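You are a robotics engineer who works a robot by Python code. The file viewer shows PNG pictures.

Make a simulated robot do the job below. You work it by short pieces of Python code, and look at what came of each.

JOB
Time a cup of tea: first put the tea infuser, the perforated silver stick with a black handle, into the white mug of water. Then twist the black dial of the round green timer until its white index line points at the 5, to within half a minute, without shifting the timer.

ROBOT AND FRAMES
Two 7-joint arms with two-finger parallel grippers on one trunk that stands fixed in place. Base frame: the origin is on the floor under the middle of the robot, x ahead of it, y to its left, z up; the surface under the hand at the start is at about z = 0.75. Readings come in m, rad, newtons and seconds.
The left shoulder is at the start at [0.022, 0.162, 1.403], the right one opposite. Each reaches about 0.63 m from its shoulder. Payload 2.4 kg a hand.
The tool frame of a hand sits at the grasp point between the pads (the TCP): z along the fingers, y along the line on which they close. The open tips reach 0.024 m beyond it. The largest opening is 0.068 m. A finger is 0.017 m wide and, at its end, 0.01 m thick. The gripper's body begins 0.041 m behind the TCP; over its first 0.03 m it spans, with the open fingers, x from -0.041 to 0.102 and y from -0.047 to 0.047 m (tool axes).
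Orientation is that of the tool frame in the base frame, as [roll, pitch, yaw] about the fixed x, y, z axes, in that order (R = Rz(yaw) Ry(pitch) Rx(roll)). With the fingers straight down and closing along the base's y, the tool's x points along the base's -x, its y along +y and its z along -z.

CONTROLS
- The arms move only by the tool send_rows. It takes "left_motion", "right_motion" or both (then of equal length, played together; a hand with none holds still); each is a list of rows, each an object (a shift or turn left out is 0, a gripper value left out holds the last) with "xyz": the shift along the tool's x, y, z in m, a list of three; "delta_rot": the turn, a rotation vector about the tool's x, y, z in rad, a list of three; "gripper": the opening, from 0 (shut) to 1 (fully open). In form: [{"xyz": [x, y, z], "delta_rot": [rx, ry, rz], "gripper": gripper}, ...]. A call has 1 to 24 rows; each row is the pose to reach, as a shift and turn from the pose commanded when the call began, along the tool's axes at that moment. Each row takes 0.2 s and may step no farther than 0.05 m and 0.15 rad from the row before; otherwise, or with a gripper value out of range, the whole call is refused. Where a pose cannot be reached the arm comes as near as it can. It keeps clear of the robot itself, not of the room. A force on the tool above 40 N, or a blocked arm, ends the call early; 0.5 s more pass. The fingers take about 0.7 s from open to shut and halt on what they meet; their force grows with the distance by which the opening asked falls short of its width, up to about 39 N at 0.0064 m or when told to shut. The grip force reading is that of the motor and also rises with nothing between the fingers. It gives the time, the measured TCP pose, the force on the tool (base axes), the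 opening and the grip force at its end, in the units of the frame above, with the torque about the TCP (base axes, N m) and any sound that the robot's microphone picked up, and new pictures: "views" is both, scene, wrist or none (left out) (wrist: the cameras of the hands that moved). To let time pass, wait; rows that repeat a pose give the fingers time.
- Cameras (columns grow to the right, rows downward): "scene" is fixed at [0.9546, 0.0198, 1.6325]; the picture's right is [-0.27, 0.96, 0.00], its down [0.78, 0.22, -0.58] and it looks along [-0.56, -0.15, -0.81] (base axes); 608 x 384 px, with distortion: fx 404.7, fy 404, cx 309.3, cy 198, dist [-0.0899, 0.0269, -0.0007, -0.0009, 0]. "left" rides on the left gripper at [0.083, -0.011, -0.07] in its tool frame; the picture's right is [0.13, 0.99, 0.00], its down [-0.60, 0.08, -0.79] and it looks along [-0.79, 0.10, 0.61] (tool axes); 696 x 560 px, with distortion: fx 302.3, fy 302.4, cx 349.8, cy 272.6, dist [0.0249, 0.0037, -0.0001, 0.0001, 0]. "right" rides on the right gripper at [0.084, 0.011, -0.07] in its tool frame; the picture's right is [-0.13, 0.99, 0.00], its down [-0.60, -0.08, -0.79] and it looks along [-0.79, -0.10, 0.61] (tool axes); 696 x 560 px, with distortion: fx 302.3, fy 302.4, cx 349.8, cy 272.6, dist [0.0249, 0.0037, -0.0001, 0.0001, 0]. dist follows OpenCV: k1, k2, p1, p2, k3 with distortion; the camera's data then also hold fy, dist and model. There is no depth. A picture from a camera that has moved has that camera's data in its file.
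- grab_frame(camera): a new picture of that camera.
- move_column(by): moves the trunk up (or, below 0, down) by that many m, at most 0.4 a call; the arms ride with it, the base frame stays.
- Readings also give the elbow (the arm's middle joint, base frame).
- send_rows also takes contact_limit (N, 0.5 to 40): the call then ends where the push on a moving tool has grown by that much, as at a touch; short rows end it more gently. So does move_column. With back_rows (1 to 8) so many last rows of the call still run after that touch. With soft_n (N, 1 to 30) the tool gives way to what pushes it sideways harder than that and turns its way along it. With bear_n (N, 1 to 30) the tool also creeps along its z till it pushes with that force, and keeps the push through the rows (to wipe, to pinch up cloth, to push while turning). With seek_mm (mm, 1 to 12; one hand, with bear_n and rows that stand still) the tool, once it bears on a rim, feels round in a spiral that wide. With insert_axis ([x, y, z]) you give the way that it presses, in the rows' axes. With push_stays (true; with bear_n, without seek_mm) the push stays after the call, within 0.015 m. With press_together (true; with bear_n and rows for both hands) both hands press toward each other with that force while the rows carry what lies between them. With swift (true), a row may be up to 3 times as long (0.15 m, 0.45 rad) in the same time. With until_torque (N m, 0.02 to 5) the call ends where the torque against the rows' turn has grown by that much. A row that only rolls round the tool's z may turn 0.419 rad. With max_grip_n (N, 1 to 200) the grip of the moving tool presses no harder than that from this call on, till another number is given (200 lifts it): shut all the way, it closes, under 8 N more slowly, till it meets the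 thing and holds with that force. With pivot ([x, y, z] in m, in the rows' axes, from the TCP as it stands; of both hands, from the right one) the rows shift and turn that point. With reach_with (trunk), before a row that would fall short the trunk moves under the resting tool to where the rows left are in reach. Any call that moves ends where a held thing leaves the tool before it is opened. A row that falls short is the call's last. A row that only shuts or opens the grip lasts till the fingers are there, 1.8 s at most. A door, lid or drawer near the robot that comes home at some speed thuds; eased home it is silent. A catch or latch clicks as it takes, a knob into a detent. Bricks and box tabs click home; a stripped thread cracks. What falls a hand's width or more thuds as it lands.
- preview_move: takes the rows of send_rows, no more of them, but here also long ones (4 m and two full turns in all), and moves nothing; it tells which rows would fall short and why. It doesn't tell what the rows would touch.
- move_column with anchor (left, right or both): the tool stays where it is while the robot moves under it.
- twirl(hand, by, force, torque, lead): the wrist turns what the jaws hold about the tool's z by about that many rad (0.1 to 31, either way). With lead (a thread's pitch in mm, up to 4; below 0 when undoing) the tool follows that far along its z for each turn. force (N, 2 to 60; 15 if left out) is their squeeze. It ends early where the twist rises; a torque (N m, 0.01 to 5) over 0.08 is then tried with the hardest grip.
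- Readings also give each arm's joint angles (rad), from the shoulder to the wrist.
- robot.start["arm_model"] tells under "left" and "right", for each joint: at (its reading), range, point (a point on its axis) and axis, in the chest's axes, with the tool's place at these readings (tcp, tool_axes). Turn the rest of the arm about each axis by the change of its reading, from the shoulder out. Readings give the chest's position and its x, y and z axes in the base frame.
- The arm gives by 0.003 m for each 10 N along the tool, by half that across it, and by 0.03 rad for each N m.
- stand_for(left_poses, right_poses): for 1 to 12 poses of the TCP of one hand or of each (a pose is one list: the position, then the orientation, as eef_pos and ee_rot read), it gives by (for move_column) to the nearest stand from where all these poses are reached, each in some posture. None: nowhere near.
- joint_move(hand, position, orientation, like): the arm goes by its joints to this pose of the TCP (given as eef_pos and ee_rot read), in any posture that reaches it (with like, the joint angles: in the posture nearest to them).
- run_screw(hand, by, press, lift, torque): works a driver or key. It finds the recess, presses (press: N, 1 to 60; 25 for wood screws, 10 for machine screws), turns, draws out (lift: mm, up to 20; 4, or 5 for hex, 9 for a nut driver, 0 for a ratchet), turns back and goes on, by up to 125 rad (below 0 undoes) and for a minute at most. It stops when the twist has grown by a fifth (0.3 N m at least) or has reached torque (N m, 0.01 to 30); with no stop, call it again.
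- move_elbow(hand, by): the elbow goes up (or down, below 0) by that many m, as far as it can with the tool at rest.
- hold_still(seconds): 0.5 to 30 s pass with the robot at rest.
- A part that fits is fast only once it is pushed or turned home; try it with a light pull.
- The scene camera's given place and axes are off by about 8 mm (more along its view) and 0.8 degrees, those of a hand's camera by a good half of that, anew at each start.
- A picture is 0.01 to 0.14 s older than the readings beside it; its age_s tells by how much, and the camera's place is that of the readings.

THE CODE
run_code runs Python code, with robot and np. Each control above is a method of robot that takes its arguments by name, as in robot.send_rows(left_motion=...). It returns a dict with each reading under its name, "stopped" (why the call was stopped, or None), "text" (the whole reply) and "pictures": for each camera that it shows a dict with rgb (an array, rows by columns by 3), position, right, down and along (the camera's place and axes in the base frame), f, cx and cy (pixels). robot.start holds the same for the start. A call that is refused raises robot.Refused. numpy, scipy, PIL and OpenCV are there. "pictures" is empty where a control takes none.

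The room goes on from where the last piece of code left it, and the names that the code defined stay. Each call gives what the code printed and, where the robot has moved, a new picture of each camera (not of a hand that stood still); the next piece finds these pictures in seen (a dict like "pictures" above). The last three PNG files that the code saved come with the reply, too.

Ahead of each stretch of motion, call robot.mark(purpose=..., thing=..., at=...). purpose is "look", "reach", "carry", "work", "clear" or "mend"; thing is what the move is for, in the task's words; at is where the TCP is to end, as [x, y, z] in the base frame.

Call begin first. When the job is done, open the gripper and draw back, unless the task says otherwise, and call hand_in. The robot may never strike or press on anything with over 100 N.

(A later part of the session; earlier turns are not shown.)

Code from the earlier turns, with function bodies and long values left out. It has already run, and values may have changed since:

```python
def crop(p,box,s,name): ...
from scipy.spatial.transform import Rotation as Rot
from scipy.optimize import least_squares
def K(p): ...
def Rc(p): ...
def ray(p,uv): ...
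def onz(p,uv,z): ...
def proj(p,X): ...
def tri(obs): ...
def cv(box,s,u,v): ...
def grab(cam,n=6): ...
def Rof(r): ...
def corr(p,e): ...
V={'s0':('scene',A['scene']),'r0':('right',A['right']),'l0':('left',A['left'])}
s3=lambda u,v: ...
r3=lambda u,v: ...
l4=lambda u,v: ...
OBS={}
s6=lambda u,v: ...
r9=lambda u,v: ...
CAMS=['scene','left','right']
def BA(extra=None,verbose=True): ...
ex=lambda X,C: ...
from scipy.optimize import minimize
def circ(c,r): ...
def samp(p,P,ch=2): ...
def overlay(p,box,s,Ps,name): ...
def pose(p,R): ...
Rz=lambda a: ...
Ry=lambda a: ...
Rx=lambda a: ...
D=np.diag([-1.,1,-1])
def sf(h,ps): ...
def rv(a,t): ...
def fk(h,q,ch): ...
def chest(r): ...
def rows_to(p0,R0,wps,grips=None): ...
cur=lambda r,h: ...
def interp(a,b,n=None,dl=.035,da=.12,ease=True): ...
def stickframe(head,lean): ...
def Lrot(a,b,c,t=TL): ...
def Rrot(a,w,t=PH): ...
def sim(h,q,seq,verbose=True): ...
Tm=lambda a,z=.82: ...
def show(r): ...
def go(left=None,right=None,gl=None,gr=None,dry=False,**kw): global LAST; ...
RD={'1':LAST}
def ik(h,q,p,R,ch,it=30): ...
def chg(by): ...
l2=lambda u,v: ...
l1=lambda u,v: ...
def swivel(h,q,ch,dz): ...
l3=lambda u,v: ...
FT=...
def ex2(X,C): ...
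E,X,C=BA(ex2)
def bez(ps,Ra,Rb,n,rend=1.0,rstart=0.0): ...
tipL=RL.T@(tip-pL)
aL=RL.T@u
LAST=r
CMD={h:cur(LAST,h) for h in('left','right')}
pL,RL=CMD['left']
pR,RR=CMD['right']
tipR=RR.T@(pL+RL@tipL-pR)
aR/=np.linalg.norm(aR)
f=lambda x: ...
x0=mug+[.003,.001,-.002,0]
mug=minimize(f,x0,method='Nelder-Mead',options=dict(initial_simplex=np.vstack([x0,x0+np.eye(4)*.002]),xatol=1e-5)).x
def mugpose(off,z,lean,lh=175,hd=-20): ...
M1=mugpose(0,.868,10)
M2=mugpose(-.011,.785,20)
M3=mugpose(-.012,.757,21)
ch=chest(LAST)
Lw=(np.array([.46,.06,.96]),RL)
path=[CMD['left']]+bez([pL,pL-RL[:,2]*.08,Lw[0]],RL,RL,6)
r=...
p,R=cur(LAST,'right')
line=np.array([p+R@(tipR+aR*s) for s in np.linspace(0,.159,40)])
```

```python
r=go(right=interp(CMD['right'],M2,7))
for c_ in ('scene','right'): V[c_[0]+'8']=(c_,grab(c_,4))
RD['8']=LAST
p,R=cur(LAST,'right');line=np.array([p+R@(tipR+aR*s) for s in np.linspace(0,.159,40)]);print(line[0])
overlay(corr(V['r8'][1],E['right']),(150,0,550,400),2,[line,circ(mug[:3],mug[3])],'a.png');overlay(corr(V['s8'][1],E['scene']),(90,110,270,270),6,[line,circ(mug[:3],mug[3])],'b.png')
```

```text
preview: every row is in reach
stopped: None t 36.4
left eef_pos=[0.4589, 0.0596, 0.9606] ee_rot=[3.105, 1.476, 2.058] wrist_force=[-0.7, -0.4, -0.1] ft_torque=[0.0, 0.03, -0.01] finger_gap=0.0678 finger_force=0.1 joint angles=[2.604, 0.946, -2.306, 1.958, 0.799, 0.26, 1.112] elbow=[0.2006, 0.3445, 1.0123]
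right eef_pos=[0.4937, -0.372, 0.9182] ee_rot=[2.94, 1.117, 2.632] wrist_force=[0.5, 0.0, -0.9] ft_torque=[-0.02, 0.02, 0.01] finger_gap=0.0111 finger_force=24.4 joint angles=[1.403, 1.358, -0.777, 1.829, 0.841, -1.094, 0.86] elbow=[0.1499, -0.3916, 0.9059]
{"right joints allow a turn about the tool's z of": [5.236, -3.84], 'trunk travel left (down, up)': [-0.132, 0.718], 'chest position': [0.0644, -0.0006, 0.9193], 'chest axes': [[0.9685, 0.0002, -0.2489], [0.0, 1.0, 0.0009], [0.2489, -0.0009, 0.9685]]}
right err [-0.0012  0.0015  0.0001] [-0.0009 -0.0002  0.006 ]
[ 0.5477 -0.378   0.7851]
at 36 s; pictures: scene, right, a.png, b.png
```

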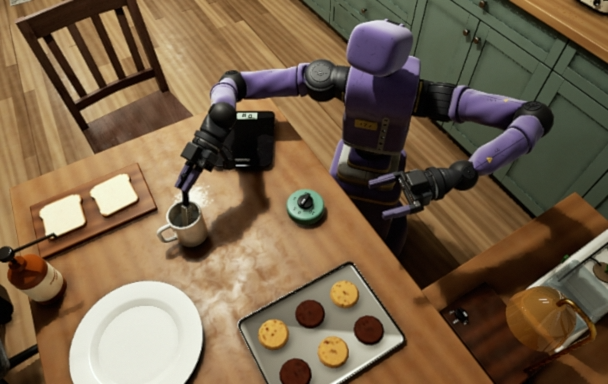

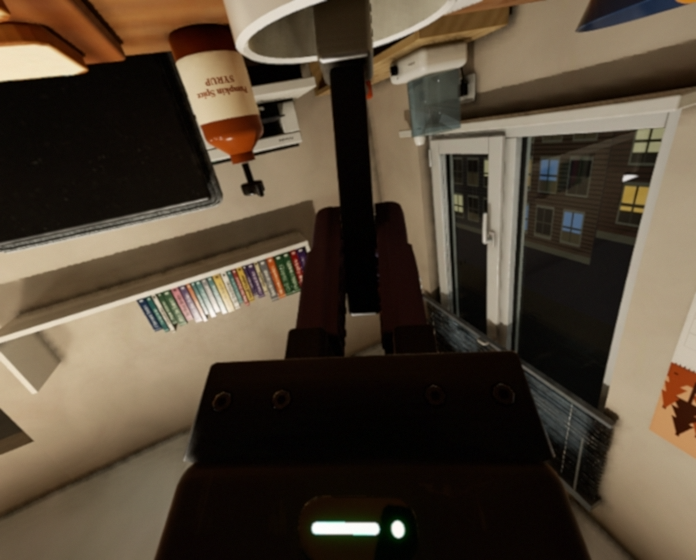

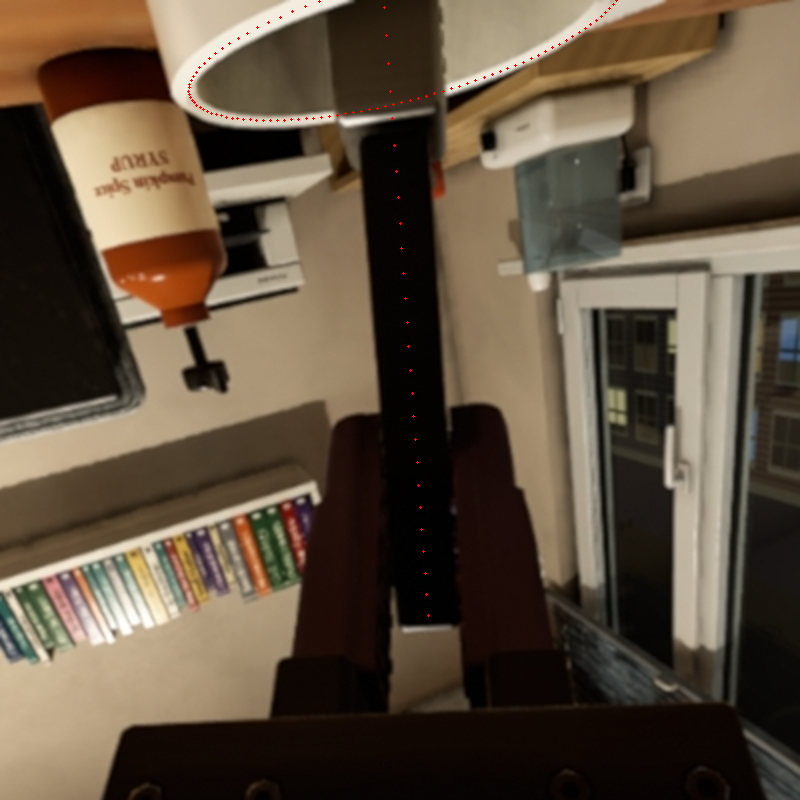

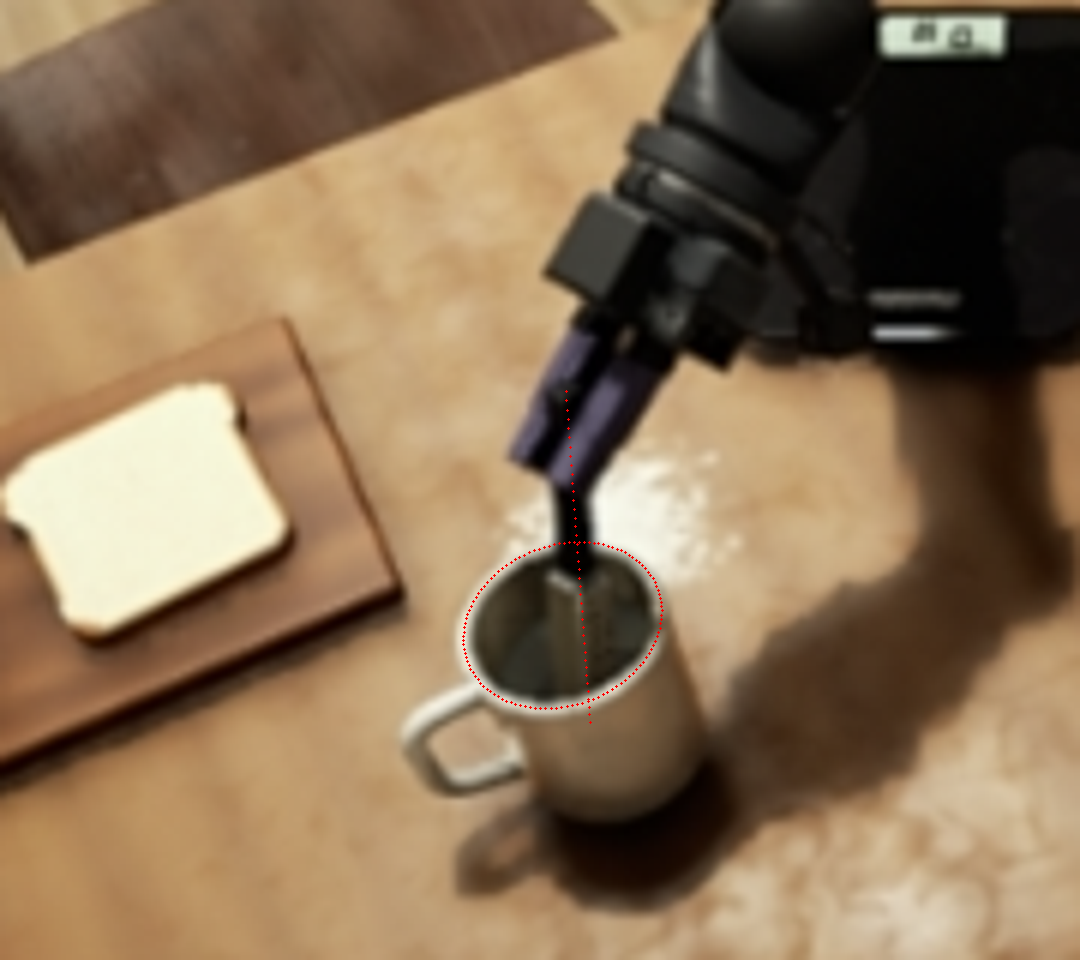

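```python
M3=mugpose(-.012,.758,21.5)
r=go(right=interp(CMD['right'],M3,7,ease=False),contact_limit=2.0)
print(r['text'][:300])
p,R=cur(LAST,'right');print('tip',p+R@tipR)
```

```text
preview: every row is in reach
stopped: stopped in row 7 (right hand): the force on the tool changed by as much as was asked; the commanded pose now lies on the row's line, as far along as the tool got t 38.6
left eef_pos=[0.4589, 0.0596, 0.9606] ee_rot=[3.105, 1.476, 2.058] wrist_force=[0.1, 0.6, 0.2] ft_torque=[-0.01, 0.03, 0.0] finger_gap=0.0678 finger_force=0.1 joint angles=[2.604, 0.946, -2.306, 1.957, 0.799, 0.26, 1.112] elbow=[0.2006, 0.3445, 1.0123]
right eef_pos=[0.4924, -0.3722, 0.8895] ee_rot=[2.91, 1.139, 2.603] wrist_force=[-0.6, -0.5, 0.5] ft_torque=[-0.02, 0.01, -0.01] finger_gap=0.0111 finger_force=24.7 joint angles=[1.292, 1.419, -0.806, 1.883, 0.752, -0.972, 0.99] elbow=[0.1375, -0.3957, 0.9024]
{"right joints allow a turn about the tool's z of": [5.411, -4.014], 'trunk travel left (down, up)': [-0.133, 0.717], 'chest position': [0.0642, -0.0006, 0.9193], 'chest axes': [[0.9686, 0.0002, -0.2487], [0.0, 1.0, 0.0008], [0.2487, -0.0008, 0.9686]], 'stopped in row 7 (right hand)': "the force on the tool changed by as much as was asked; the commanded pose now lies on the row's line, as far along as the tool got"}
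right err [-0.0001  0.0011 -0.0002] [0.0014 0.0004 0.0041]
time: 38.6
left_eef_pos: [0.4589, 0.0596, 0.9606]
left_ee_rot: [3.105, 1.476, 2.058]
left_wrist_force: [0.1, 0.6, 0.2]
left_ft_torque: [-0.01, 0.03, 0.0]
left_finger_gap: 0.0678
left_finger_force: 0.1
left_joint angles: [2.604, 0.946, -2.306, 1.957, 0.799, 0.26, 1.112]
left_elbow: [0.2006, 0.3445, 1
tip [ 0.5498 -0.3783  0.7578]
at 39 s; pictures: scene, right
```

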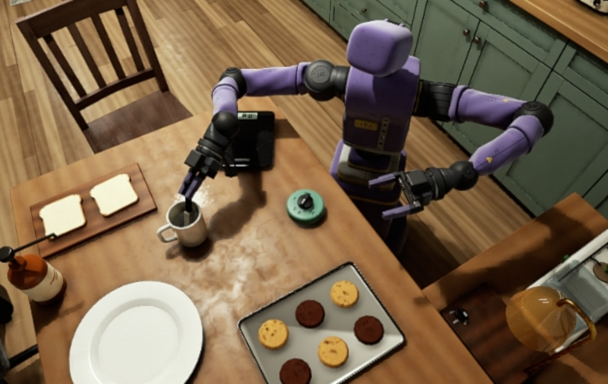

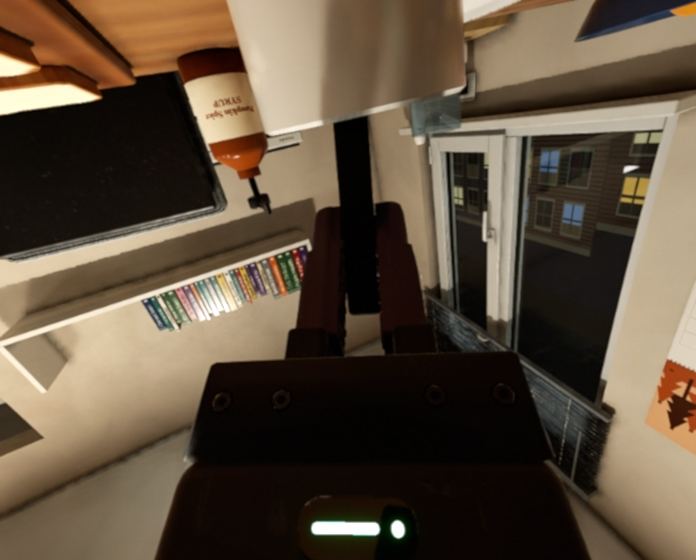

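```python
pR,RR=CMD['right']
W=(pR-RR[:,2]*.055+[0,0,.018],RR)
robot.mark(purpose='clear',thing='tea infuser',at=W[0].tolist())
r=go(right=[CMD['right']]+interp(CMD['right'],W,4),gr=[.5,.6,.6,.6,.6])
V['s9']=('scene',grab('scene',4))
crop(V['s9'][1],(140,150,340,270),6,'a.png')
N=np.array([X[k] for k in('n0','n1','n3','n5','n10')])
def fitdial(N,ms):
    s=least_squares(lambda x:(N[:,:2]-x[:2]-x[2]*np.c_[np.cos(np.radians(x[3]-30*np.array(ms))),np.sin(np.radians(x[3]-30*np.array(ms)))]).ravel(),[.39,-.13,.03,-15]);return s.x,np.abs(s.fun).max()
tc=fitdial(N,[0,1,3,5,10]);print(tc);tc=tc[0]
```

```text
preview: every row is in reach
stopped: None t 40.3
left eef_pos=[0.459, 0.0597, 0.9605] ee_rot=[3.106, 1.477, 2.059] wrist_force=[-0.4, -0.2, 0.4] ft_torque=[-0.02, -0.02, -0.02] finger_gap=0.0678 finger_force=0.1 joint angles=[2.602, 0.944, -2.306, 1.955, 0.799, 0.262, 1.112] elbow=[0.2006, 0.3445, 1.0123]
right eef_pos=[0.4432, -0.3584, 0.9307] ee_rot=[2.922, 1.142, 2.615] wrist_force=[-0.3, 0.5, 0.0] ft_torque=[-0.05, 0.01, 0.0] finger_gap=0.0408 finger_force=0.1 joint angles=[1.346, 1.585, -0.728, 2.101, 0.897, -1.094, 1.019] elbow=[0.0995, -0.4007, 0.9259]
{"right joints allow a turn about the tool's z of": [1.92, -4.014], 'trunk travel left (down, up)': [-0.133, 0.717], 'chest position': [0.0662, -0.0005, 0.9198], 'chest axes': [[0.9686, 0.0002, -0.2485], [0.0, 1.0, 0.0009], [0.2485, -0.0008, 0.9686]]}
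right err [-0.001  -0.0003  0.0008] [-0.0058 -0.      0.0011]
(array([  0.3978,  -0.1268,   0.0307, -14.9782]), np.float64(0.0002180849289223144))
at 40 s; pictures: scene, right, a.png
```

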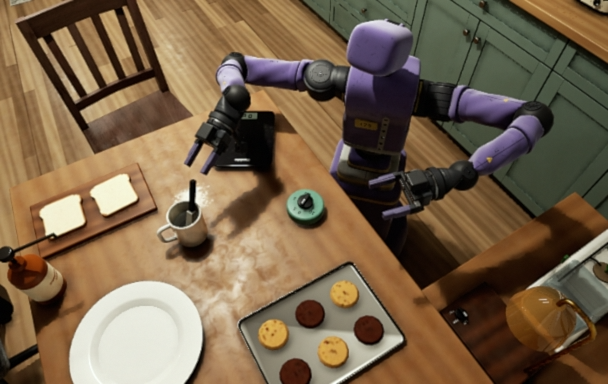

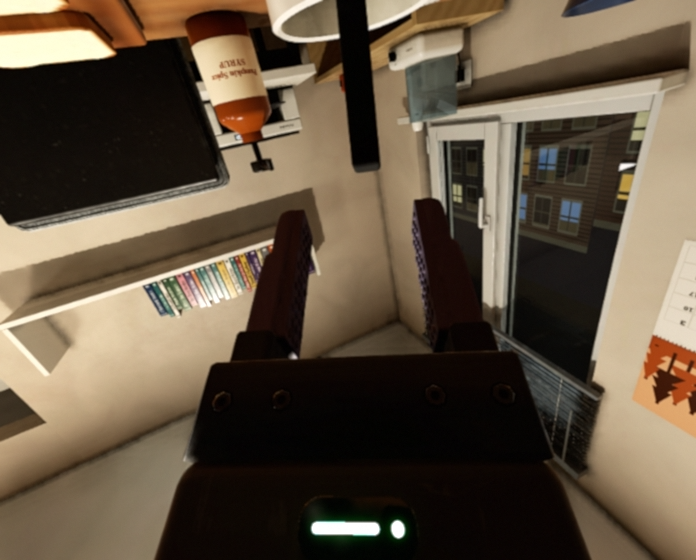

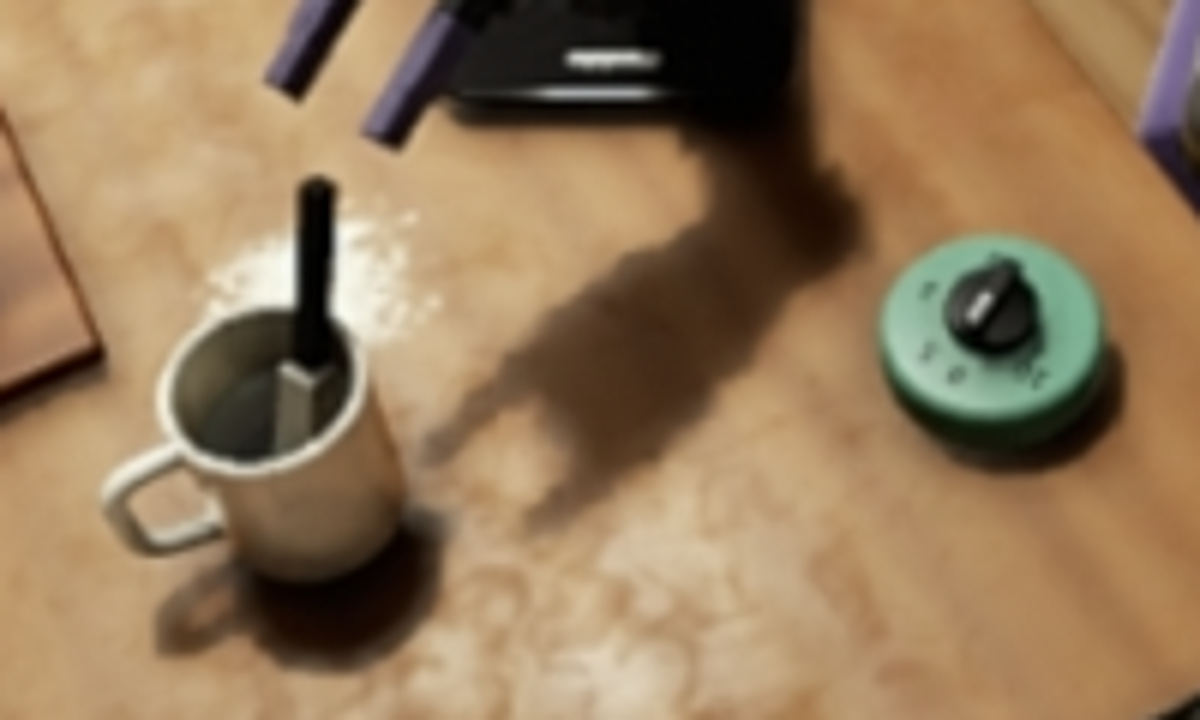

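```python
CMD={h:cur(LAST,h) for h in('left','right')}
pR,RR=CMD['right'];ch=chest(LAST)
z=RR[:,2];axv=np.cross([0,0,-1],z);tv=axv/np.linalg.norm(axv)*np.arccos(-z[2])
Y=Rot.from_rotvec(-tv).as_matrix()@RR@D;y0=np.degrees(np.arctan2(Y[1,0],Y[0,0]));print(y0,np.degrees(np.linalg.norm(tv)))
def tpath(ps,y1,n):
    out=[]
    for (p,_),t in zip(bez(ps,RR,RR,n),np.arange(1,n+1)/n):
        t=.75*t+.25*(3*t*t-2*t**3)
        out.append((p,Rot.from_rotvec(tv*(1-t)).as_matrix()@Rz(y0+(y1-y0)*t)@D))
    return out
P1=np.array([tc[0],tc[1]-.005,.865])
path=tpath([pR,[.42,-.25,.935],P1+[0,-.02,.03],P1],110,20)
q=LAST['right_joint angles'];prev=RR
def chk(path,q,prev):
    for p,R in path:
        q,e,pp=ik('right',q,p,R,ch);cam=p+R@[.095,.011,-.075]
        d=pp[5]-pp[3];s=np.clip((cam-pp[3])@d/(d@d),0,1)
        print(np.round(q,2),'cam',np.round(cam,3),'fore %.3f'%np.linalg.norm(cam-pp[3]-s*d),'el %.2f'%pp[3][2],'%.3f'%Rot.from_matrix(R@prev.T).magnitude());prev=R
    return q,prev
q,prev=chk(path,q,prev)
q,prev=chk([(np.r_[tc[:2],.845],Rz(165)@D)]+[(np.r_[tc[:2],.82],Rz(a)@D) for a in(165,135,105,75,45,15)],q,prev)
go(right=path,dry=True)
```

```text
-22.070168836022184 66.059228905881
[ 1.36  1.53 -0.71  2.09  0.93 -1.18  0.9 ] cam [ 0.339 -0.307  0.88 ] fore 0.131 el 0.92 0.101
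[ 1.39  1.48 -0.69  2.1   0.96 -1.29  0.78] cam [ 0.332 -0.304  0.884] fore 0.128 el 0.92 0.110
[ 1.43  1.42 -0.68  2.11  0.99 -1.41  0.68] cam [ 0.324 -0.3    0.89 ] fore 0.122 el 0.92 0.118
[ 1.48  1.35 -0.68  2.12  1.01 -1.53  0.58] cam [ 0.317 -0.295  0.897] fore 0.112 el 0.91 0.125
[ 1.53  1.28 -0.7   2.13  1.04 -1.64  0.49] cam [ 0.31  -0.289  0.904] fore 0.101 el 0.91 0.130
[ 1.58  1.21 -0.72  2.13  1.07 -1.74  0.4 ] cam [ 0.305 -0.284  0.912] fore 0.089 el 0.91 0.135
[ 1.63  1.14 -0.75  2.12  1.1  -1.83  0.32] cam [ 0.302 -0.278  0.921] fore 0.077 el 0.91 0.139
[ 1.67  1.07 -0.78  2.11  1.14 -1.91  0.25] cam [ 0.301 -0.272  0.929] fore 0.065 el 0.92 0.142
[ 1.7   1.01 -0.81  2.1   1.19 -1.97  0.18] cam [ 0.302 -0.266  0.936] fore 0.055 el 0.92 0.144
[ 1.73  0.95 -0.84  2.08  1.23 -2.02  0.11] cam [ 0.305 -0.261  0.943] fore 0.047 el 0.92 0.145
[ 1.75  0.9  -0.86  2.05  1.28 -2.05  0.03] cam [ 0.311 -0.256  0.948] fore 0.041 el 0.92 0.145
[ 1.76  0.85 -0.89  2.03  1.33 -2.08 -0.05] cam [ 0.32  -0.251  0.953] fore 0.038 el 0.92 0.144
[ 1.76  0.8  -0.91  2.    1.37 -2.09 -0.14] cam [ 0.33  -0.247  0.955] fore 0.038 el 0.92 0.142
[ 1.76  0.77 -0.92  1.96  1.41 -2.1  -0.23] cam [ 0.342 -0.243  0.957] fore 0.042 el 0.92 0.139
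[ 1.76  0.73 -0.94  1.93  1.45 -2.11 -0.33] cam [ 0.355 -0.239  0.956] fore 0.047 el 0.92 0.135
[ 1.76  0.71 -0.95  1.89  1.49 -2.11 -0.43] cam [ 0.368 -0.236  0.955] fore 0.055 el 0.92 0.130
[ 1.75  0.68 -0.95  1.85  1.52 -2.12 -0.53] cam [ 0.382 -0.233  0.952] fore 0.062 el 0.92 0.125
[ 1.75  0.66 -0.96  1.81  1.55 -2.12 -0.64] cam [ 0.395 -0.23   0.948] fore 0.070 el 0.92 0.118
[ 1.74  0.65 -0.96  1.77  1.57 -2.12 -0.74] cam [ 0.408 -0.227  0.944] fore 0.078 el 0.91 0.110
[ 1.73  0.63 -0.96  1.74  1.59 -2.13 -0.83] cam [ 0.42  -0.225  0.94 ] fore 0.085 el 0.91 0.101
[ 1.68  0.64 -0.98  1.77  1.56 -2.09 -1.78] cam [ 0.487 -0.162  0.92 ] fore 0.130 el 0.90 0.960
[ 1.62  0.66 -1.01  1.81  1.51 -2.03 -1.79] cam [ 0.487 -0.162  0.895] fore 0.131 el 0.89 0.000
[ 1.6   0.66 -0.99  1.81  1.5  -2.04 -1.27] cam [ 0.457 -0.202  0.895] fore 0.115 el 0.89 0.524
[ 1.59  0.65 -0.96  1.81  1.49 -2.06 -0.75] cam [ 0.412 -0.221  0.895] fore 0.082 el 0.88 0.524
[ 1.57  0.64 -0.94  1.81  1.47 -2.08 -0.22] cam [ 0.363 -0.216  0.895] fore 0.043 el 0.88 0.524
[ 1.54  0.62 -0.9   1.81  1.45 -2.11  0.3 ] cam [ 0.323 -0.186  0.895] fore 0.042 el 0.88 0.524
[ 1.52  0.6  -0.86  1.81  1.43 -2.14  0.81] cam [ 0.303 -0.141  0.895] fore 0.080 el 0.87 0.524
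preview: every row is in reach
at 40 s; pictures: scene
```

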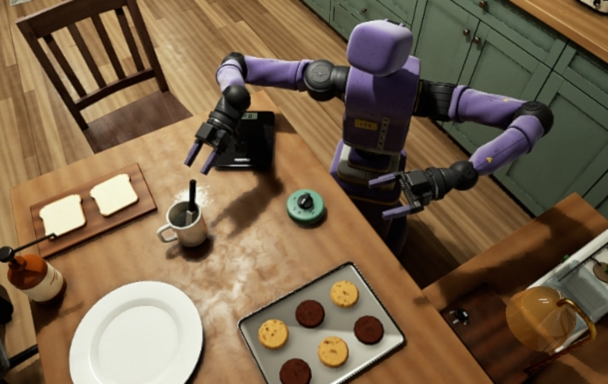

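```python
q0=np.array(LAST['right_joint angles'])
H=(np.r_[tc[:2],.865],Rz(165)@D)
for seed in([2.3,.7,-1.75,1.7,2.0,-1.65,-1.85],[2.5,.6,-1.95,1.7,2.2,-1.5,-1.85]):
    q1,e,pp=ik('right',seed,*H,ch);print(q1,e,pp[3])
    for t in np.linspace(0,1,11):
        p,R,pp,_=fk('right',q0+(q1-q0)*t,ch);cam=p+R@[.095,.011,-.075];d=pp[5]-pp[3];s=np.clip((cam-pp[3])@d/(d@d),0,1)
        print(np.round(p,3),np.round(cam,3),np.round(pp[3],3),'fore %.3f'%np.linalg.norm(cam-pp[3]-s*d))
    chk([(np.r_[tc[:2],.82],Rz(a)@D) for a in(165,135,105,75,60,45,15)]+[(np.r_[tc[:2],.9],Rz(15)@D)],q1,H[1])
```

```text
[ 2.3069  0.7159 -1.7596  1.7345  1.9525 -1.6474 -1.8809] 2.2992952370642877e-07 [ 0.2586 -0.2981  1.0043]
[ 0.44  -0.356  0.934] [ 0.344 -0.306  0.878] [ 0.103 -0.4    0.927] fore 0.132
[ 0.45  -0.333  0.91 ] [ 0.339 -0.308  0.866] [ 0.123 -0.398  0.919] fore 0.130
[ 0.457 -0.305  0.89 ] [ 0.338 -0.311  0.861] [ 0.143 -0.393  0.915] fore 0.125
[ 0.46  -0.274  0.875] [ 0.345 -0.313  0.864] [ 0.163 -0.387  0.915] fore 0.119
[ 0.459 -0.243  0.864] [ 0.36  -0.312  0.871] [ 0.183 -0.379  0.918] fore 0.115
[ 0.455 -0.213  0.857] [ 0.382 -0.306  0.883] [ 0.202 -0.369  0.926] fore 0.115
[ 0.447 -0.186  0.853] [ 0.408 -0.293  0.898] [ 0.219 -0.357  0.936] fore 0.119
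[ 0.436 -0.164  0.852] [ 0.436 -0.27   0.912] [ 0.234 -0.344  0.95 ] fore 0.125
[ 0.424 -0.147  0.854] [ 0.46  -0.239  0.925] [ 0.245 -0.33   0.966] fore 0.130
[ 0.411 -0.135  0.858] [ 0.478 -0.202  0.934] [ 0.254 -0.314  0.985] fore 0.132
[ 0.398 -0.127  0.865] [ 0.487 -0.162  0.94 ] [ 0.259 -0.298  1.004] fore 0.132
[ 2.22  0.74 -1.81  1.81  1.86 -1.54 -1.85] cam [ 0.487 -0.162  0.895] fore 0.132 el 0.99 0.000
[ 2.28  0.73 -1.89  1.81  1.9  -1.49 -1.34] cam [ 0.457 -0.202  0.895] fore 0.131 el 1.00 0.524
[ 2.35  0.71 -1.98  1.81  1.94 -1.44 -0.84] cam [ 0.412 -0.221  0.895] fore 0.120 el 1.01 0.524
[ 2.42  0.68 -2.08  1.81  2.   -1.37 -0.34] cam [ 0.363 -0.216  0.895] fore 0.108 el 1.02 0.524
[ 2.45  0.67 -2.12  1.81  2.02 -1.35 -0.09] cam [ 0.341 -0.204  0.895] fore 0.106 el 1.02 0.262
[ 2.48  0.65 -2.16  1.81  2.04 -1.32  0.16] cam [ 0.323 -0.186  0.895] fore 0.108 el 1.03 0.262
[ 2.56  0.6  -2.29  1.81  2.12 -1.24  0.63] cam [ 0.303 -0.141  0.895] fore 0.122 el 1.04 0.524
[ 2.7   0.57 -2.21  1.65  2.27 -1.48  0.54] cam [ 0.303 -0.141  0.975] fore 0.106 el 1.07 0.000
[ 2.4878  0.6706 -2.0106  1.7346  2.0747 -1.5056 -1.9481] 9.795918989005698e-06 [ 0.2475 -0.2905  1.0327]
[ 0.44  -0.356  0.934] [ 0.344 -0.306  0.878] [ 0.103 -0.4    0.927] fore 0.132
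[ 0.451 -0.329  0.907] [ 0.34  -0.306  0.864] [ 0.124 -0.398  0.919] fore 0.130
[ 0.459 -0.295  0.886] [ 0.341 -0.305  0.859] [ 0.145 -0.393  0.915] fore 0.126
[ 0.462 -0.26   0.871] [ 0.35  -0.305  0.86 ] [ 0.167 -0.386  0.917] fore 0.121
[ 0.46  -0.225  0.861] [ 0.366 -0.302  0.868] [ 0.188 -0.377  0.923] fore 0.118
[ 0.454 -0.194  0.854] [ 0.389 -0.293  0.879] [ 0.207 -0.366  0.934] fore 0.119
[ 0.445 -0.168  0.85 ] [ 0.416 -0.278  0.894] [ 0.223 -0.353  0.948] fore 0.123
[ 0.434 -0.148  0.85 ] [ 0.442 -0.254  0.908] [ 0.235 -0.339  0.967] fore 0.128
[ 0.421 -0.135  0.852] [ 0.464 -0.225  0.922] [ 0.244 -0.324  0.987] fore 0.132
[ 0.409 -0.129  0.857] [ 0.479 -0.193  0.932] [ 0.248 -0.308  1.01 ] fore 0.132
[ 0.398 -0.127  0.865] [ 0.487 -0.162  0.94 ] [ 0.247 -0.291  1.033] fore 0.132
[ 2.41  0.69 -2.06  1.81  1.99 -1.38 -1.91] cam [ 0.487 -0.162  0.895] fore 0.132 el 1.02 0.000
[ 2.49  0.65 -2.18  1.81  2.05 -1.31 -1.42] cam [ 0.457 -0.202  0.895] fore 0.132 el 1.03 0.524
[ 2.57  0.59 -2.3   1.81  2.13 -1.23 -0.94] cam [ 0.412 -0.221  0.895] fore 0.128 el 1.05 0.524
[ 2.66  0.52 -2.44  1.81  2.24 -1.14 -0.49] cam [ 0.363 -0.216  0.895] fore 0.123 el 1.06 0.524
[ 2.69  0.48 -2.49  1.81  2.29 -1.1  -0.26] cam [ 0.341 -0.204  0.895] fore 0.122 el 1.07 0.262
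[ 2.72  0.45 -2.55  1.81  2.34 -1.06 -0.04] cam [ 0.323 -0.186  0.895] fore 0.122 el 1.08 0.262
[ 2.79  0.33 -2.69  1.81  2.51 -0.97  0.36] cam [ 0.303 -0.141  0.895] fore 0.128 el 1.09 0.524
[ 2.93  0.33 -2.63  1.65  2.62 -1.26  0.28] cam [ 0.303 -0.141  0.975] fore 0.112 el 1.11 0.000
at 40 s; pictures: none, as the robot has not moved
```

```python
V['r9']=('right',grab('right',3));RD['9']=LAST
he=tri([(corr(V['s9'][1],E['scene']),cv((140,150),6,317,188)),(corr(V['r9'][1],E['right']),(366,166))]);print(he);he=he[0]
q1,e,pp=ik('right',[2.3,.7,-1.75,1.7,2.0,-1.65,-1.85],*H,ch)
off=pR-fk('right',q0,ch)[0]
hl=np.array([he+(np.array([.55,-.378,.758])-he)*s for s in np.linspace(0,.5,10)])
for t in np.linspace(0,.4,9):
    p,R,pp,_=fk('right',q0+(q1-q0)*t,ch);p=p+off
    fp=np.array([p+R@[x,y,z] for x in(-.008,.008) for y in(-.031,-.02,.02,.031) for z in(.024,0)]+[p+R@[x,y,-.041] for x in(-.041,.04,.1) for y in(-.047,.047)])
    print(t,np.linalg.norm(fp[:,None]-hl,axis=2).min())
```

```text
(array([ 0.4849, -0.3647,  0.9052]), [array([-0.2, -0.2]), array([ 0.9, -1.1])])
0.0 0.028644914460033012
0.05 0.021402714986591374
0.1 0.0123849676615263
0.15000000000000002 0.014314258707371012
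0.2 0.02941926873084976
0.25 0.0468470515316844
0.30000000000000004 0.06315837464885846
0.35000000000000003 0.06423829070029576
0.4 0.06789630535787985
at 40 s; pictures: none, as the robot has not moved
```

```python
Pa=(np.array([.435,-.305,.93]),Rot.from_rotvec(tv*.9).as_matrix()@Rz(y0+18)@D)
robot.mark(purpose='reach',thing='black dial of the green timer',at=[float(tc[0]),float(tc[1]),.82])
r=go(right=interp(CMD['right'],Pa,3,ease=False))
q0=np.array(LAST['right_joint angles']);dm=9;zm=9
for t in np.linspace(0,1,41):
    p,R,pp,_=fk('right',q0+(q1-q0)*t,ch);p=p+off
    fp=np.array([p+R@[x,y,z] for x in(-.008,.008) for y in(-.031,-.02,.02,.031) for z in(.024,0)]+[p+R@[x,y,-.041] for x in(-.041,.04) for y in(-.047,.047)]+[p+R@[.102,.011,-.05]])
    dm=min(dm,np.linalg.norm(fp[:,None]-hl,axis=2).min());zm=min(zm,fp[:,2].min())
print(dm,zm)
if r['stopped'] is None and dm>.03 and zm>.815:
    ps=pose(*H)
    r=robot.joint_move(hand='right',position=ps[:3],orientation=ps[3:],like=q1.tolist());show(r);LAST=r
    for c_ in ('scene','right'): V[c_[0]+'10']=(c_,grab(c_,4))
    RD['10']=LAST
    overlay(corr(V['r10'][1],E['right']),(200,0,500,260),4,[circ([*tc[:2],.782],.0307),circ([*tc[:2],.782],.018),N,[X['idx']]],'a.png')
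```

```text
preview: every row is in reach
stopped: None t 41.4
left eef_pos=[0.4589, 0.0599, 0.9606] ee_rot=[3.106, 1.475, 2.058] wrist_force=[0.3, -0.5, 0.2] ft_torque=[0.02, -0.01, -0.01] finger_gap=0.0678 finger_force=0.0 joint angles=[2.604, 0.946, -2.306, 1.957, 0.799, 0.26, 1.112] elbow=[0.2006, 0.3445, 1.0123]
right eef_pos=[0.433, -0.3039, 0.9327] ee_rot=[-2.795, 1.004, -3.023] wrist_force=[0.1, -0.6, -0.1] ft_torque=[0.02, -0.07, -0.02] finger_gap=0.0408 finger_force=0.1 joint angles=[1.456, 1.374, -0.679, 2.201, 0.932, -1.48, 0.744] elbow=[0.1461, -0.396, 0.9135]
{"right joints allow a turn about the tool's z of": [2.793, -3.665], 'trunk travel left (down, up)': [-0.133, 0.717], 'chest position': [0.0664, -0.0002, 0.9198], 'chest axes': [[0.9686, 0.0001, -0.2487], [0.0, 1.0, 0.0006], [0.2487, -0.0006, 0.9686]]}
right err [-0.002   0.0011  0.0027] [ 0.0006 -0.0041 -0.001 ]
0.04839744962045187 0.8261567357582543
stopped: None t 44.6
left eef_pos=[0.4583, 0.0613, 0.9609] ee_rot=[3.108, 1.477, 2.063] wrist_force=[-0.1, -0.5, -0.3] ft_torque=[-0.01, 0.02, 0.0] finger_gap=0.0678 finger_force=0.0 joint angles=[2.616, 0.942, -2.314, 1.96, 0.813, 0.262, 1.105] elbow=[0.2012, 0.3456, 1.0163]
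right eef_pos=[0.3979, -0.1253, 0.8653] ee_rot=[-3.138, 0.002, -0.259] wrist_force=[0.5, -0.6, 0.1] ft_torque=[0.0, 0.0, 0.0] finger_gap=0.0408 finger_force=0.1 joint angles=[2.257, 0.726, -1.669, 1.749, 1.927, -1.7, -1.852] elbow=[0.2582, -0.3008, 0.9943]
{'trunk travel left (down, up)': [-0.133, 0.717], 'chest position': [0.0658, -0.0, 0.9179], 'chest axes': [[0.9682, -0.0001, -0.2502], [0.0, 1.0, -0.0002], [0.2502, 0.0002, 0.9682]]}
at 45 s; pictures: scene, right, a.png
```

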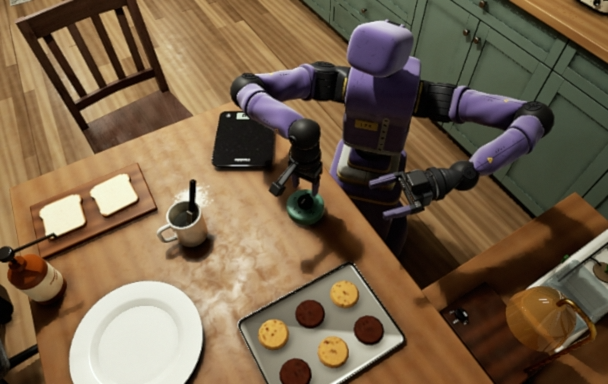

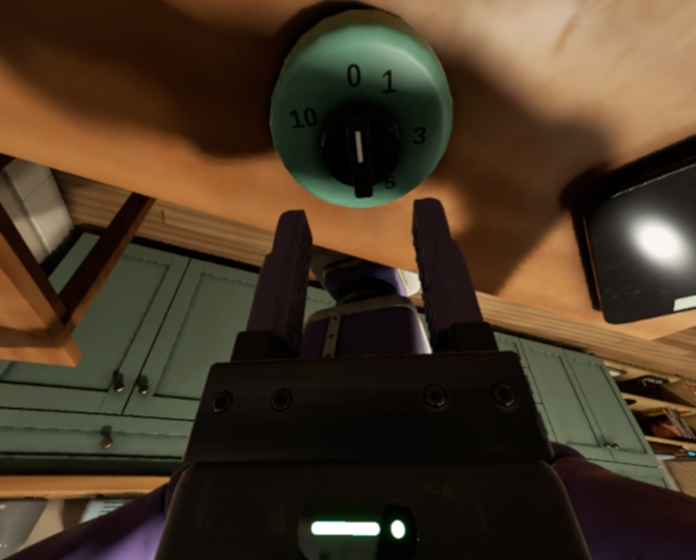

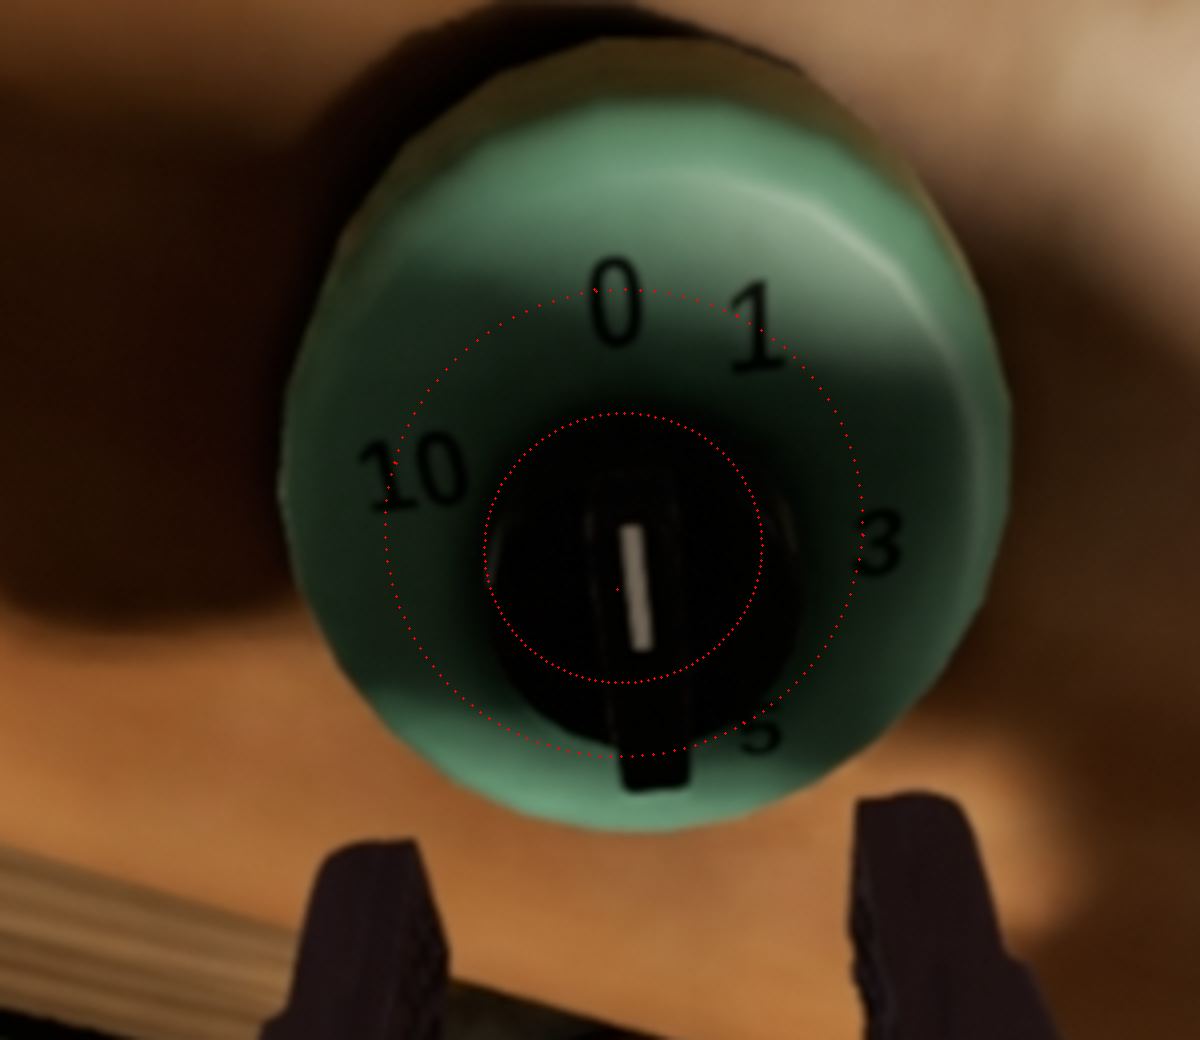

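```python
r10=lambda u,v:cv((200,0),4,u,v)
for k,uv in dict(n0=(616,302),n1=(756,327),n3=(878,543),n10=(415,474),idx=(637,589)).items(): OBS[k]['r10']=r10(*uv)
r5=lambda u,v:cv((150,0),3,u,v)
OBS['ck2b'].update(r5=r5(333,187),r6=r5(310,189));OBS['ck2'].update(r5=r5(366,206),r6=r5(347,208));OBS['ck3']['r5']=r5(88,267)
FT.append(('r10','right',r10(416,838),r10(856,800)))
E,X,C=BA(ex2)
for v,h,ua,ub in FT:
    rd=RD[v[1:]];p,R=cur(rd,h);g=rd[h+'_finger_gap']/2
    print(v,(proj(C[v],[p+R@[.006,-g,.024],p+R@[.006,g,.024]])-[ua,ub]).ravel())
N=np.array([X[k] for k in('n0','n1','n3','n5','n10')]);print(fitdial(N,[0,1,3,5,10]))
print(fitdial(np.array([onz(C['r10'],OBS[k]['r10'],N[0,2]) for k in('n0','n1','n3','n10')]),[0,1,3,10]))
def gam(p,g=.45):
    q=dict(p);q['rgb']=(255*(p['rgb']/255.)**g).astype(np.uint8);return q
crop(gam(grab('right',12),.4),(290,80,430,220),7,'a.png')
```

```text
{'scene': array([ 0.0017,  0.0009,  0.0131, -0.0103,  0.015 ,  0.0066]), 'left': array([-0.0026,  0.0006, -0.012 , -0.003 ,  0.0028,  0.0041]), 'right': array([-0.005 , -0.0003,  0.0042,  0.0057,  0.0106, -0.0115])} 72.45880756825935
tipA [0.5379 0.085  0.7681] [0.0007 0.0006 0.0011] {'s0': [0.1, 0.2], 'r0': [0.4, -0.2], 'l0': [-0.0, -0.1], 'l2': [-0.3, 0.9], 'l3': [0.1, -0.5]}
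tipB [0.5244 0.0945 0.7678] [0.0006 0.0006 0.0011] {'s0': [0.1, -0.2], 'r0': [0.2, 0.2], 'l0': [0.3, 0.1], 'l2': [-0.1, 0.3], 'l3': [0.0, -0.4]}
midA [0.5813 0.1445 0.7685] [0.0008 0.0008 0.0011] {'s0': [0.1, 0.0], 'r0': [-0.6, -0.4], 'l0': [-1.0, 0.4], 'l2': [0.4, 0.5], 'l1': [0.7, -0.1], 'l3': [-0.3, -0.1]}
midB [0.5687 0.1549 0.7676] [0.0007 0.0007 0.0011] {'s0': [0.6, 0.2], 'r0': [-0.4, -0.2], 'l0': [0.0, -0.4], 'l2': [-0.2, 0.3], 'l1': [-0.1, -0.2], 'l3': [0.2, 0.2]}
endA [0.6287 0.2155 0.7643] [0.0009 0.0009 0.0011] {'s0': [0.6, -0.3], 'r0': [-0.9, 0.2], 'l0': [-0.1, 0.3], 'l2': [0.1, 0.1], 'l1': [0.4, 0.1], 'l3': [0.1, -0.2]}
endB [0.6203 0.2207 0.7644] [0.0008 0.0009 0.0011] {'s0': [-0.2, -0.1], 'r0': [0.4, -0.1], 'l0': [0.3, 0.5], 'l2': [-0.0, -0.1], 'l1': [-0.1, -0.2], 'l3': [-0.2, -0.1]}
n3 [ 0.3885 -0.1573  0.7823] [0.0004 0.0003 0.001 ] {'s0': [-0.1, 0.2], 'r0': [0.2, 0.0], 'l0': [-0.1, 0.0], 'r10': [0.0, 0.0]}
n5 [ 0.3671 -0.1355  0.7822] [0.0006 0.0005 0.0011] {'r0': [0.3, 0.1], 'l0': [-0.2, -0.1]}
n1 [ 0.4182 -0.1494  0.7823] [0.0004 0.0003 0.0011] {'s0': [0.2, -0.4], 'r0': [-0.1, 0.0], 'r10': [-0.0, -0.0]}
n0 [ 0.4262 -0.1357  0.7823] [0.0004 0.0003 0.0011] {'s0': [-0.3, -0.2], 'r0': [0.1, -0.1], 'r10': [-0.0, -0.0]}
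n10 [ 0.418  -0.1062  0.7823] [0.0004 0.0004 0.001 ] {'s0': [-0.1, -0.0], 'r0': [0.2, -0.0], 'l0': [-0.2, -0.2], 'r10': [-0.0, -0.1]}
idx [ 0.4067 -0.1307  0.8055] [0.0004 0.0003 0.001 ] {'s0': [-0.3, 0.6], 'r0': [0.3, 0.2], 'l0': [-0.4, -0.3], 'r10': [-0.1, 0.1]}
ck1 [0.5976 0.0179 0.7672] [0.001  0.0007 0.0013] {'s0': [-0.4, 0.2], 'r0': [0.1, 0.0], 'l0': [0.1, -0.4]}
ck2 [0.7289 0.0214 0.7687] [0.0011 0.0008 0.0012] {'s0': [0.8, 0.2], 'l0': [0.0, 0.0], 'r5': [-0.8, -0.5], 'r6': [0.0, 0.3]}
ck2b [0.7131 0.0034 0.768 ] [0.0011 0.0008 0.0012] {'s0': [-0.7, -0.0], 'l0': [0.3, -0.2], 'r5': [-0.0, 0.1], 'r6': [0.2, -0.0]}
ck3 [ 0.7221 -0.1113  0.7622] [0.0014 0.0008 0.0015] {'s0': [-0.2, -0.7], 'r0': [-0.3, -0.2], 'r5': [0.5, 0.4]}
logo [ 0.2934 -0.3357  0.7704] [0.0008 0.001  0.0024] {'s0': [-0.4, -0.1], 'r0': [0.1, -0.1]}
bd1 [ 0.3727 -0.6181  0.7628] [0.001  0.002  0.0019] {'s0': [-0.0, 0.0], 'r0': [0.0, -0.0]}
bd2 [ 0.4961 -0.4948  0.7631] [0.0012 0.0015 0.0019] {'s0': [0.3, 0.4], 'r0': [-0.3, 0.0]}
bd3 [ 0.5812 -0.8272  0.7624] [0.0015 0.0028 0.002 ] {'s0': [0.3, 0.1], 'r0': [-0.2, 0.3]}
sb [0.5656 0.2393 0.7109] [0.0011 0.0014 0.0018] {'s0': [-1.4, 0.4], 'r0': [0.5, -0.0]}
h10 [0.5707 0.1435 0.7685] [0.0011 0.001  0.0013] {'l2': [0.0, 0.4], 'l1': [0.3, -0.3], 'l3': [-0.2, -0.1]}
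h3 [0.5422 0.104  0.7684] [0.0009 0.0008 0.0013] {'l2': [-0.1, 0.7], 'l1': [0.3, -0.2], 'l3': [-0.1, -0.3]}
h1 [0.5342 0.0929 0.7681] [0.001  0.0009 0.0013] {'l2': [-0.0, 0.6], 'l3': [0.1, -0.4]}
low [0.5846 0.2758 0.7188] [0.0015 0.0023 0.0019] {'l3': [-0.1, 0.0], 'l1': [0.1, -0.0]}
high [0.5648 0.2649 0.7189] [0.0013 0.0021 0.0019] {'l3': [0.0, -0.0], 'l1': [-0.0, 0.0]}
kn [0.5714 0.2891 0.7424] [0.0014 0.0023 0.0017] {'l3': [-0.0, 0.0], 'l1': [0.0, -0.0]}
l0 [ 2.5301  4.392  -3.953   3.7671]
l3 [ 4.1046  5.8848 -1.9287  5.3491]
r0 [ 2.6396 -1.2326  0.1506 -0.7857]
r10 [-1.685   2.4969 -7.3788  2.4709]
(array([  0.3965,  -0.1278,   0.0306, -15.0488]), np.float64(0.0001988861069391508))
(array([  0.3965,  -0.1278,   0.0306, -14.8455]), np.float64(0.0001469717352902307))
at 45 s; pictures: a.png
```

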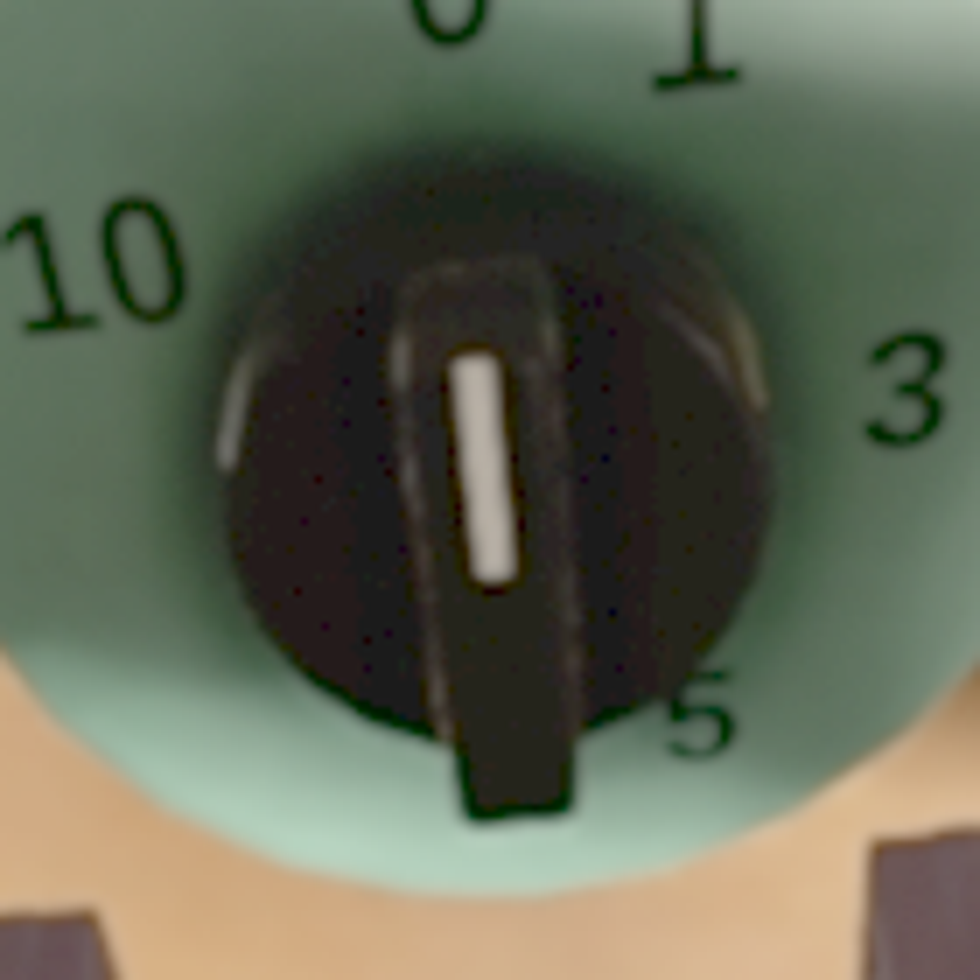

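```python
g=robot.grab_frame(camera='right');print(g.keys(),g['text'][:400])
for k in('0','1','3','5','6','7','8','9','10'):
    p,R=cur(RD[k],'right');print(k,R.T@(V['r'+k][1]['position']-p),Rot.from_matrix(R.T@Rc(V['r'+k][1])).as_rotvec())
print(g['pictures']['right']['position'],V['r10'][1]['position'])
c7=lambda u,v:cv((290,80),7,u,v)
ed=[c7(*p) for p in[(224,480),(236,580),(290,665),(370,722),(430,742),(600,728),(690,675),(752,570),(772,480)]]
for z in(.786,.788,.79,.792,.794):
    P=np.array([onz(C['r10'],e,z) for e in ed]);print(z,least_squares(lambda x:np.hypot(*(P[:,:2]-x[:2]).T)-x[2],[.39,-.13,.02]).x)
print([onz(C['r10'],c7(*p),.8055) for p in[(474,353),(496,585),(470,822),(572,812),(400,370),(552,350)]])
```

```text
dict_keys(['stopped', 'text', 'taken', 'pictures']) taken
0 [ 0.0832  0.0102 -0.0693] [-0.6818 -0.773   1.5676]
1 [ 0.0834  0.0114 -0.0706] [-0.678  -0.775   1.5666]
3 [ 0.0847  0.0089 -0.0708] [-0.676  -0.7744  1.5667]
5 [ 0.0846  0.0103 -0.0711] [-0.6777 -0.7764  1.5671]
6 [ 0.0859  0.0114 -0.0699] [-0.6792 -0.7735  1.5674]
7 [ 0.0835  0.0109 -0.0684] [-0.678  -0.776   1.5676]
8 [ 0.085   0.0106 -0.0685] [-0.6775 -0.7748  1.5666]
9 [ 0.084   0.0112 -0.0697] [-0.679  -0.7758  1.5654]
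10 [ 0.0855  0.013  -0.0712] [-0.6802 -0.7721  1.5701]
[ 0.4773 -0.16    0.9363] [ 0.4773 -0.16    0.9363]
0.786 [ 0.3921 -0.1266  0.0205]
0.788 [ 0.3932 -0.127   0.0202]
0.79 [ 0.3944 -0.1273  0.02  ]
0.792 [ 0.3955 -0.1277  0.0197]
0.794 [ 0.3967 -0.1281  0.0194]
[array([ 0.4141, -0.1327,  0.8055]), array([ 0.3988, -0.1286,  0.8055]), array([ 0.3811, -0.1202,  0.8055]), array([ 0.3792, -0.1275,  0.8055]), array([ 0.4148, -0.1281,  0.8055]), array([ 0.4125, -0.1372,  0.8055])]
at 45 s; pictures: none, as the robot has not moved
```

```python
CT={}
for h in('left','right'):
    ks=[k for k in RD if h[0]+k in V]
    Rs=Rot.from_matrix([cur(RD[k],h)[1].T@Rc(V[h[0]+k][1]) for k in ks]).mean().as_matrix()
    CT[h]=(np.array([.0833,-.011,-.07]) if h=='left' else np.array([.084,.011,-.07]),Rs)
def tool_from_cam(p,h):
    R=Rc(p)@CT[h][1].T;R=Rot.from_matrix(R).as_matrix();return np.array(p['position'])-R@CT[h][0],R
FT+=[('r5','right',r5(430,632),r5(827,597)),('r6','right',r5(498,627),r5(754,604))]
def ex3(X,C):
    r=ex(X,C)
    for v,h,ua,ub in FT:
        p,R=tool_from_cam(V[v][1],h);g=RD[v[1:]][h+'_finger_gap']/2
        d=proj(C[v],[p+R@[.007,-g,.024],p+R@[.007,g,.024]])-[ua,ub]
        r+=[d[:,0].mean()/1.,d[:,1].mean()/4.,(d[0,1]-d[1,1])/1.,(d[0,0]-d[1,0])/6.]
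    return r
E,X,C=BA(ex3,False);print(E)
for v,h,ua,ub in FT:
    p,R=tool_from_cam(V[v][1],h);g=RD[v[1:]][h+'_finger_gap']/2
    print(v,(proj(C[v],[p+R@[.007,-g,.024],p+R@[.007,g,.024]])-[ua,ub]).ravel())
N=np.array([X[k] for k in('n0','n1','n3','n5','n10')]);tc=fitdial(N,[0,1,3,5,10])[0];print(tc,N[0,2],X['idx'])
pT,RT=tool_from_cam(V['r10'][1],'right');print(pT,np.degrees(Rot.from_matrix(RT@D).as_euler('xyz')))
```

```text
{'scene': array([ 0.0026,  0.0009,  0.0124, -0.0107,  0.014 ,  0.0071]), 'left': array([-0.0025, -0.0006, -0.0121, -0.0037,  0.003 ,  0.0042]), 'right': array([-0.0046, -0.0007,  0.0039,  0.0058,  0.0093, -0.0122])}
l0 [ 3.4255  3.816  -3.3549  3.1988]
l3 [ 3.3333  4.0503 -2.7522  3.4111]
r0 [ 1.4053 -1.2439 -2.0481 -0.4056]
r10 [ 1.6191  0.0083 -1.4716  0.0386]
r5 [ 1.8718 -0.2819 -2.0029  0.0037]
r6 [ 2.687  -0.6401 -2.7648 -0.0464]
[  0.3965  -0.1278   0.0307 -15.0682] 0.781086785683086 [ 0.4066 -0.1308  0.8044]
[ 0.3989 -0.1277  0.8664] [ -0.0139  -0.0811 165.0889]
at 45 s; pictures: none, as the robot has not moved
```

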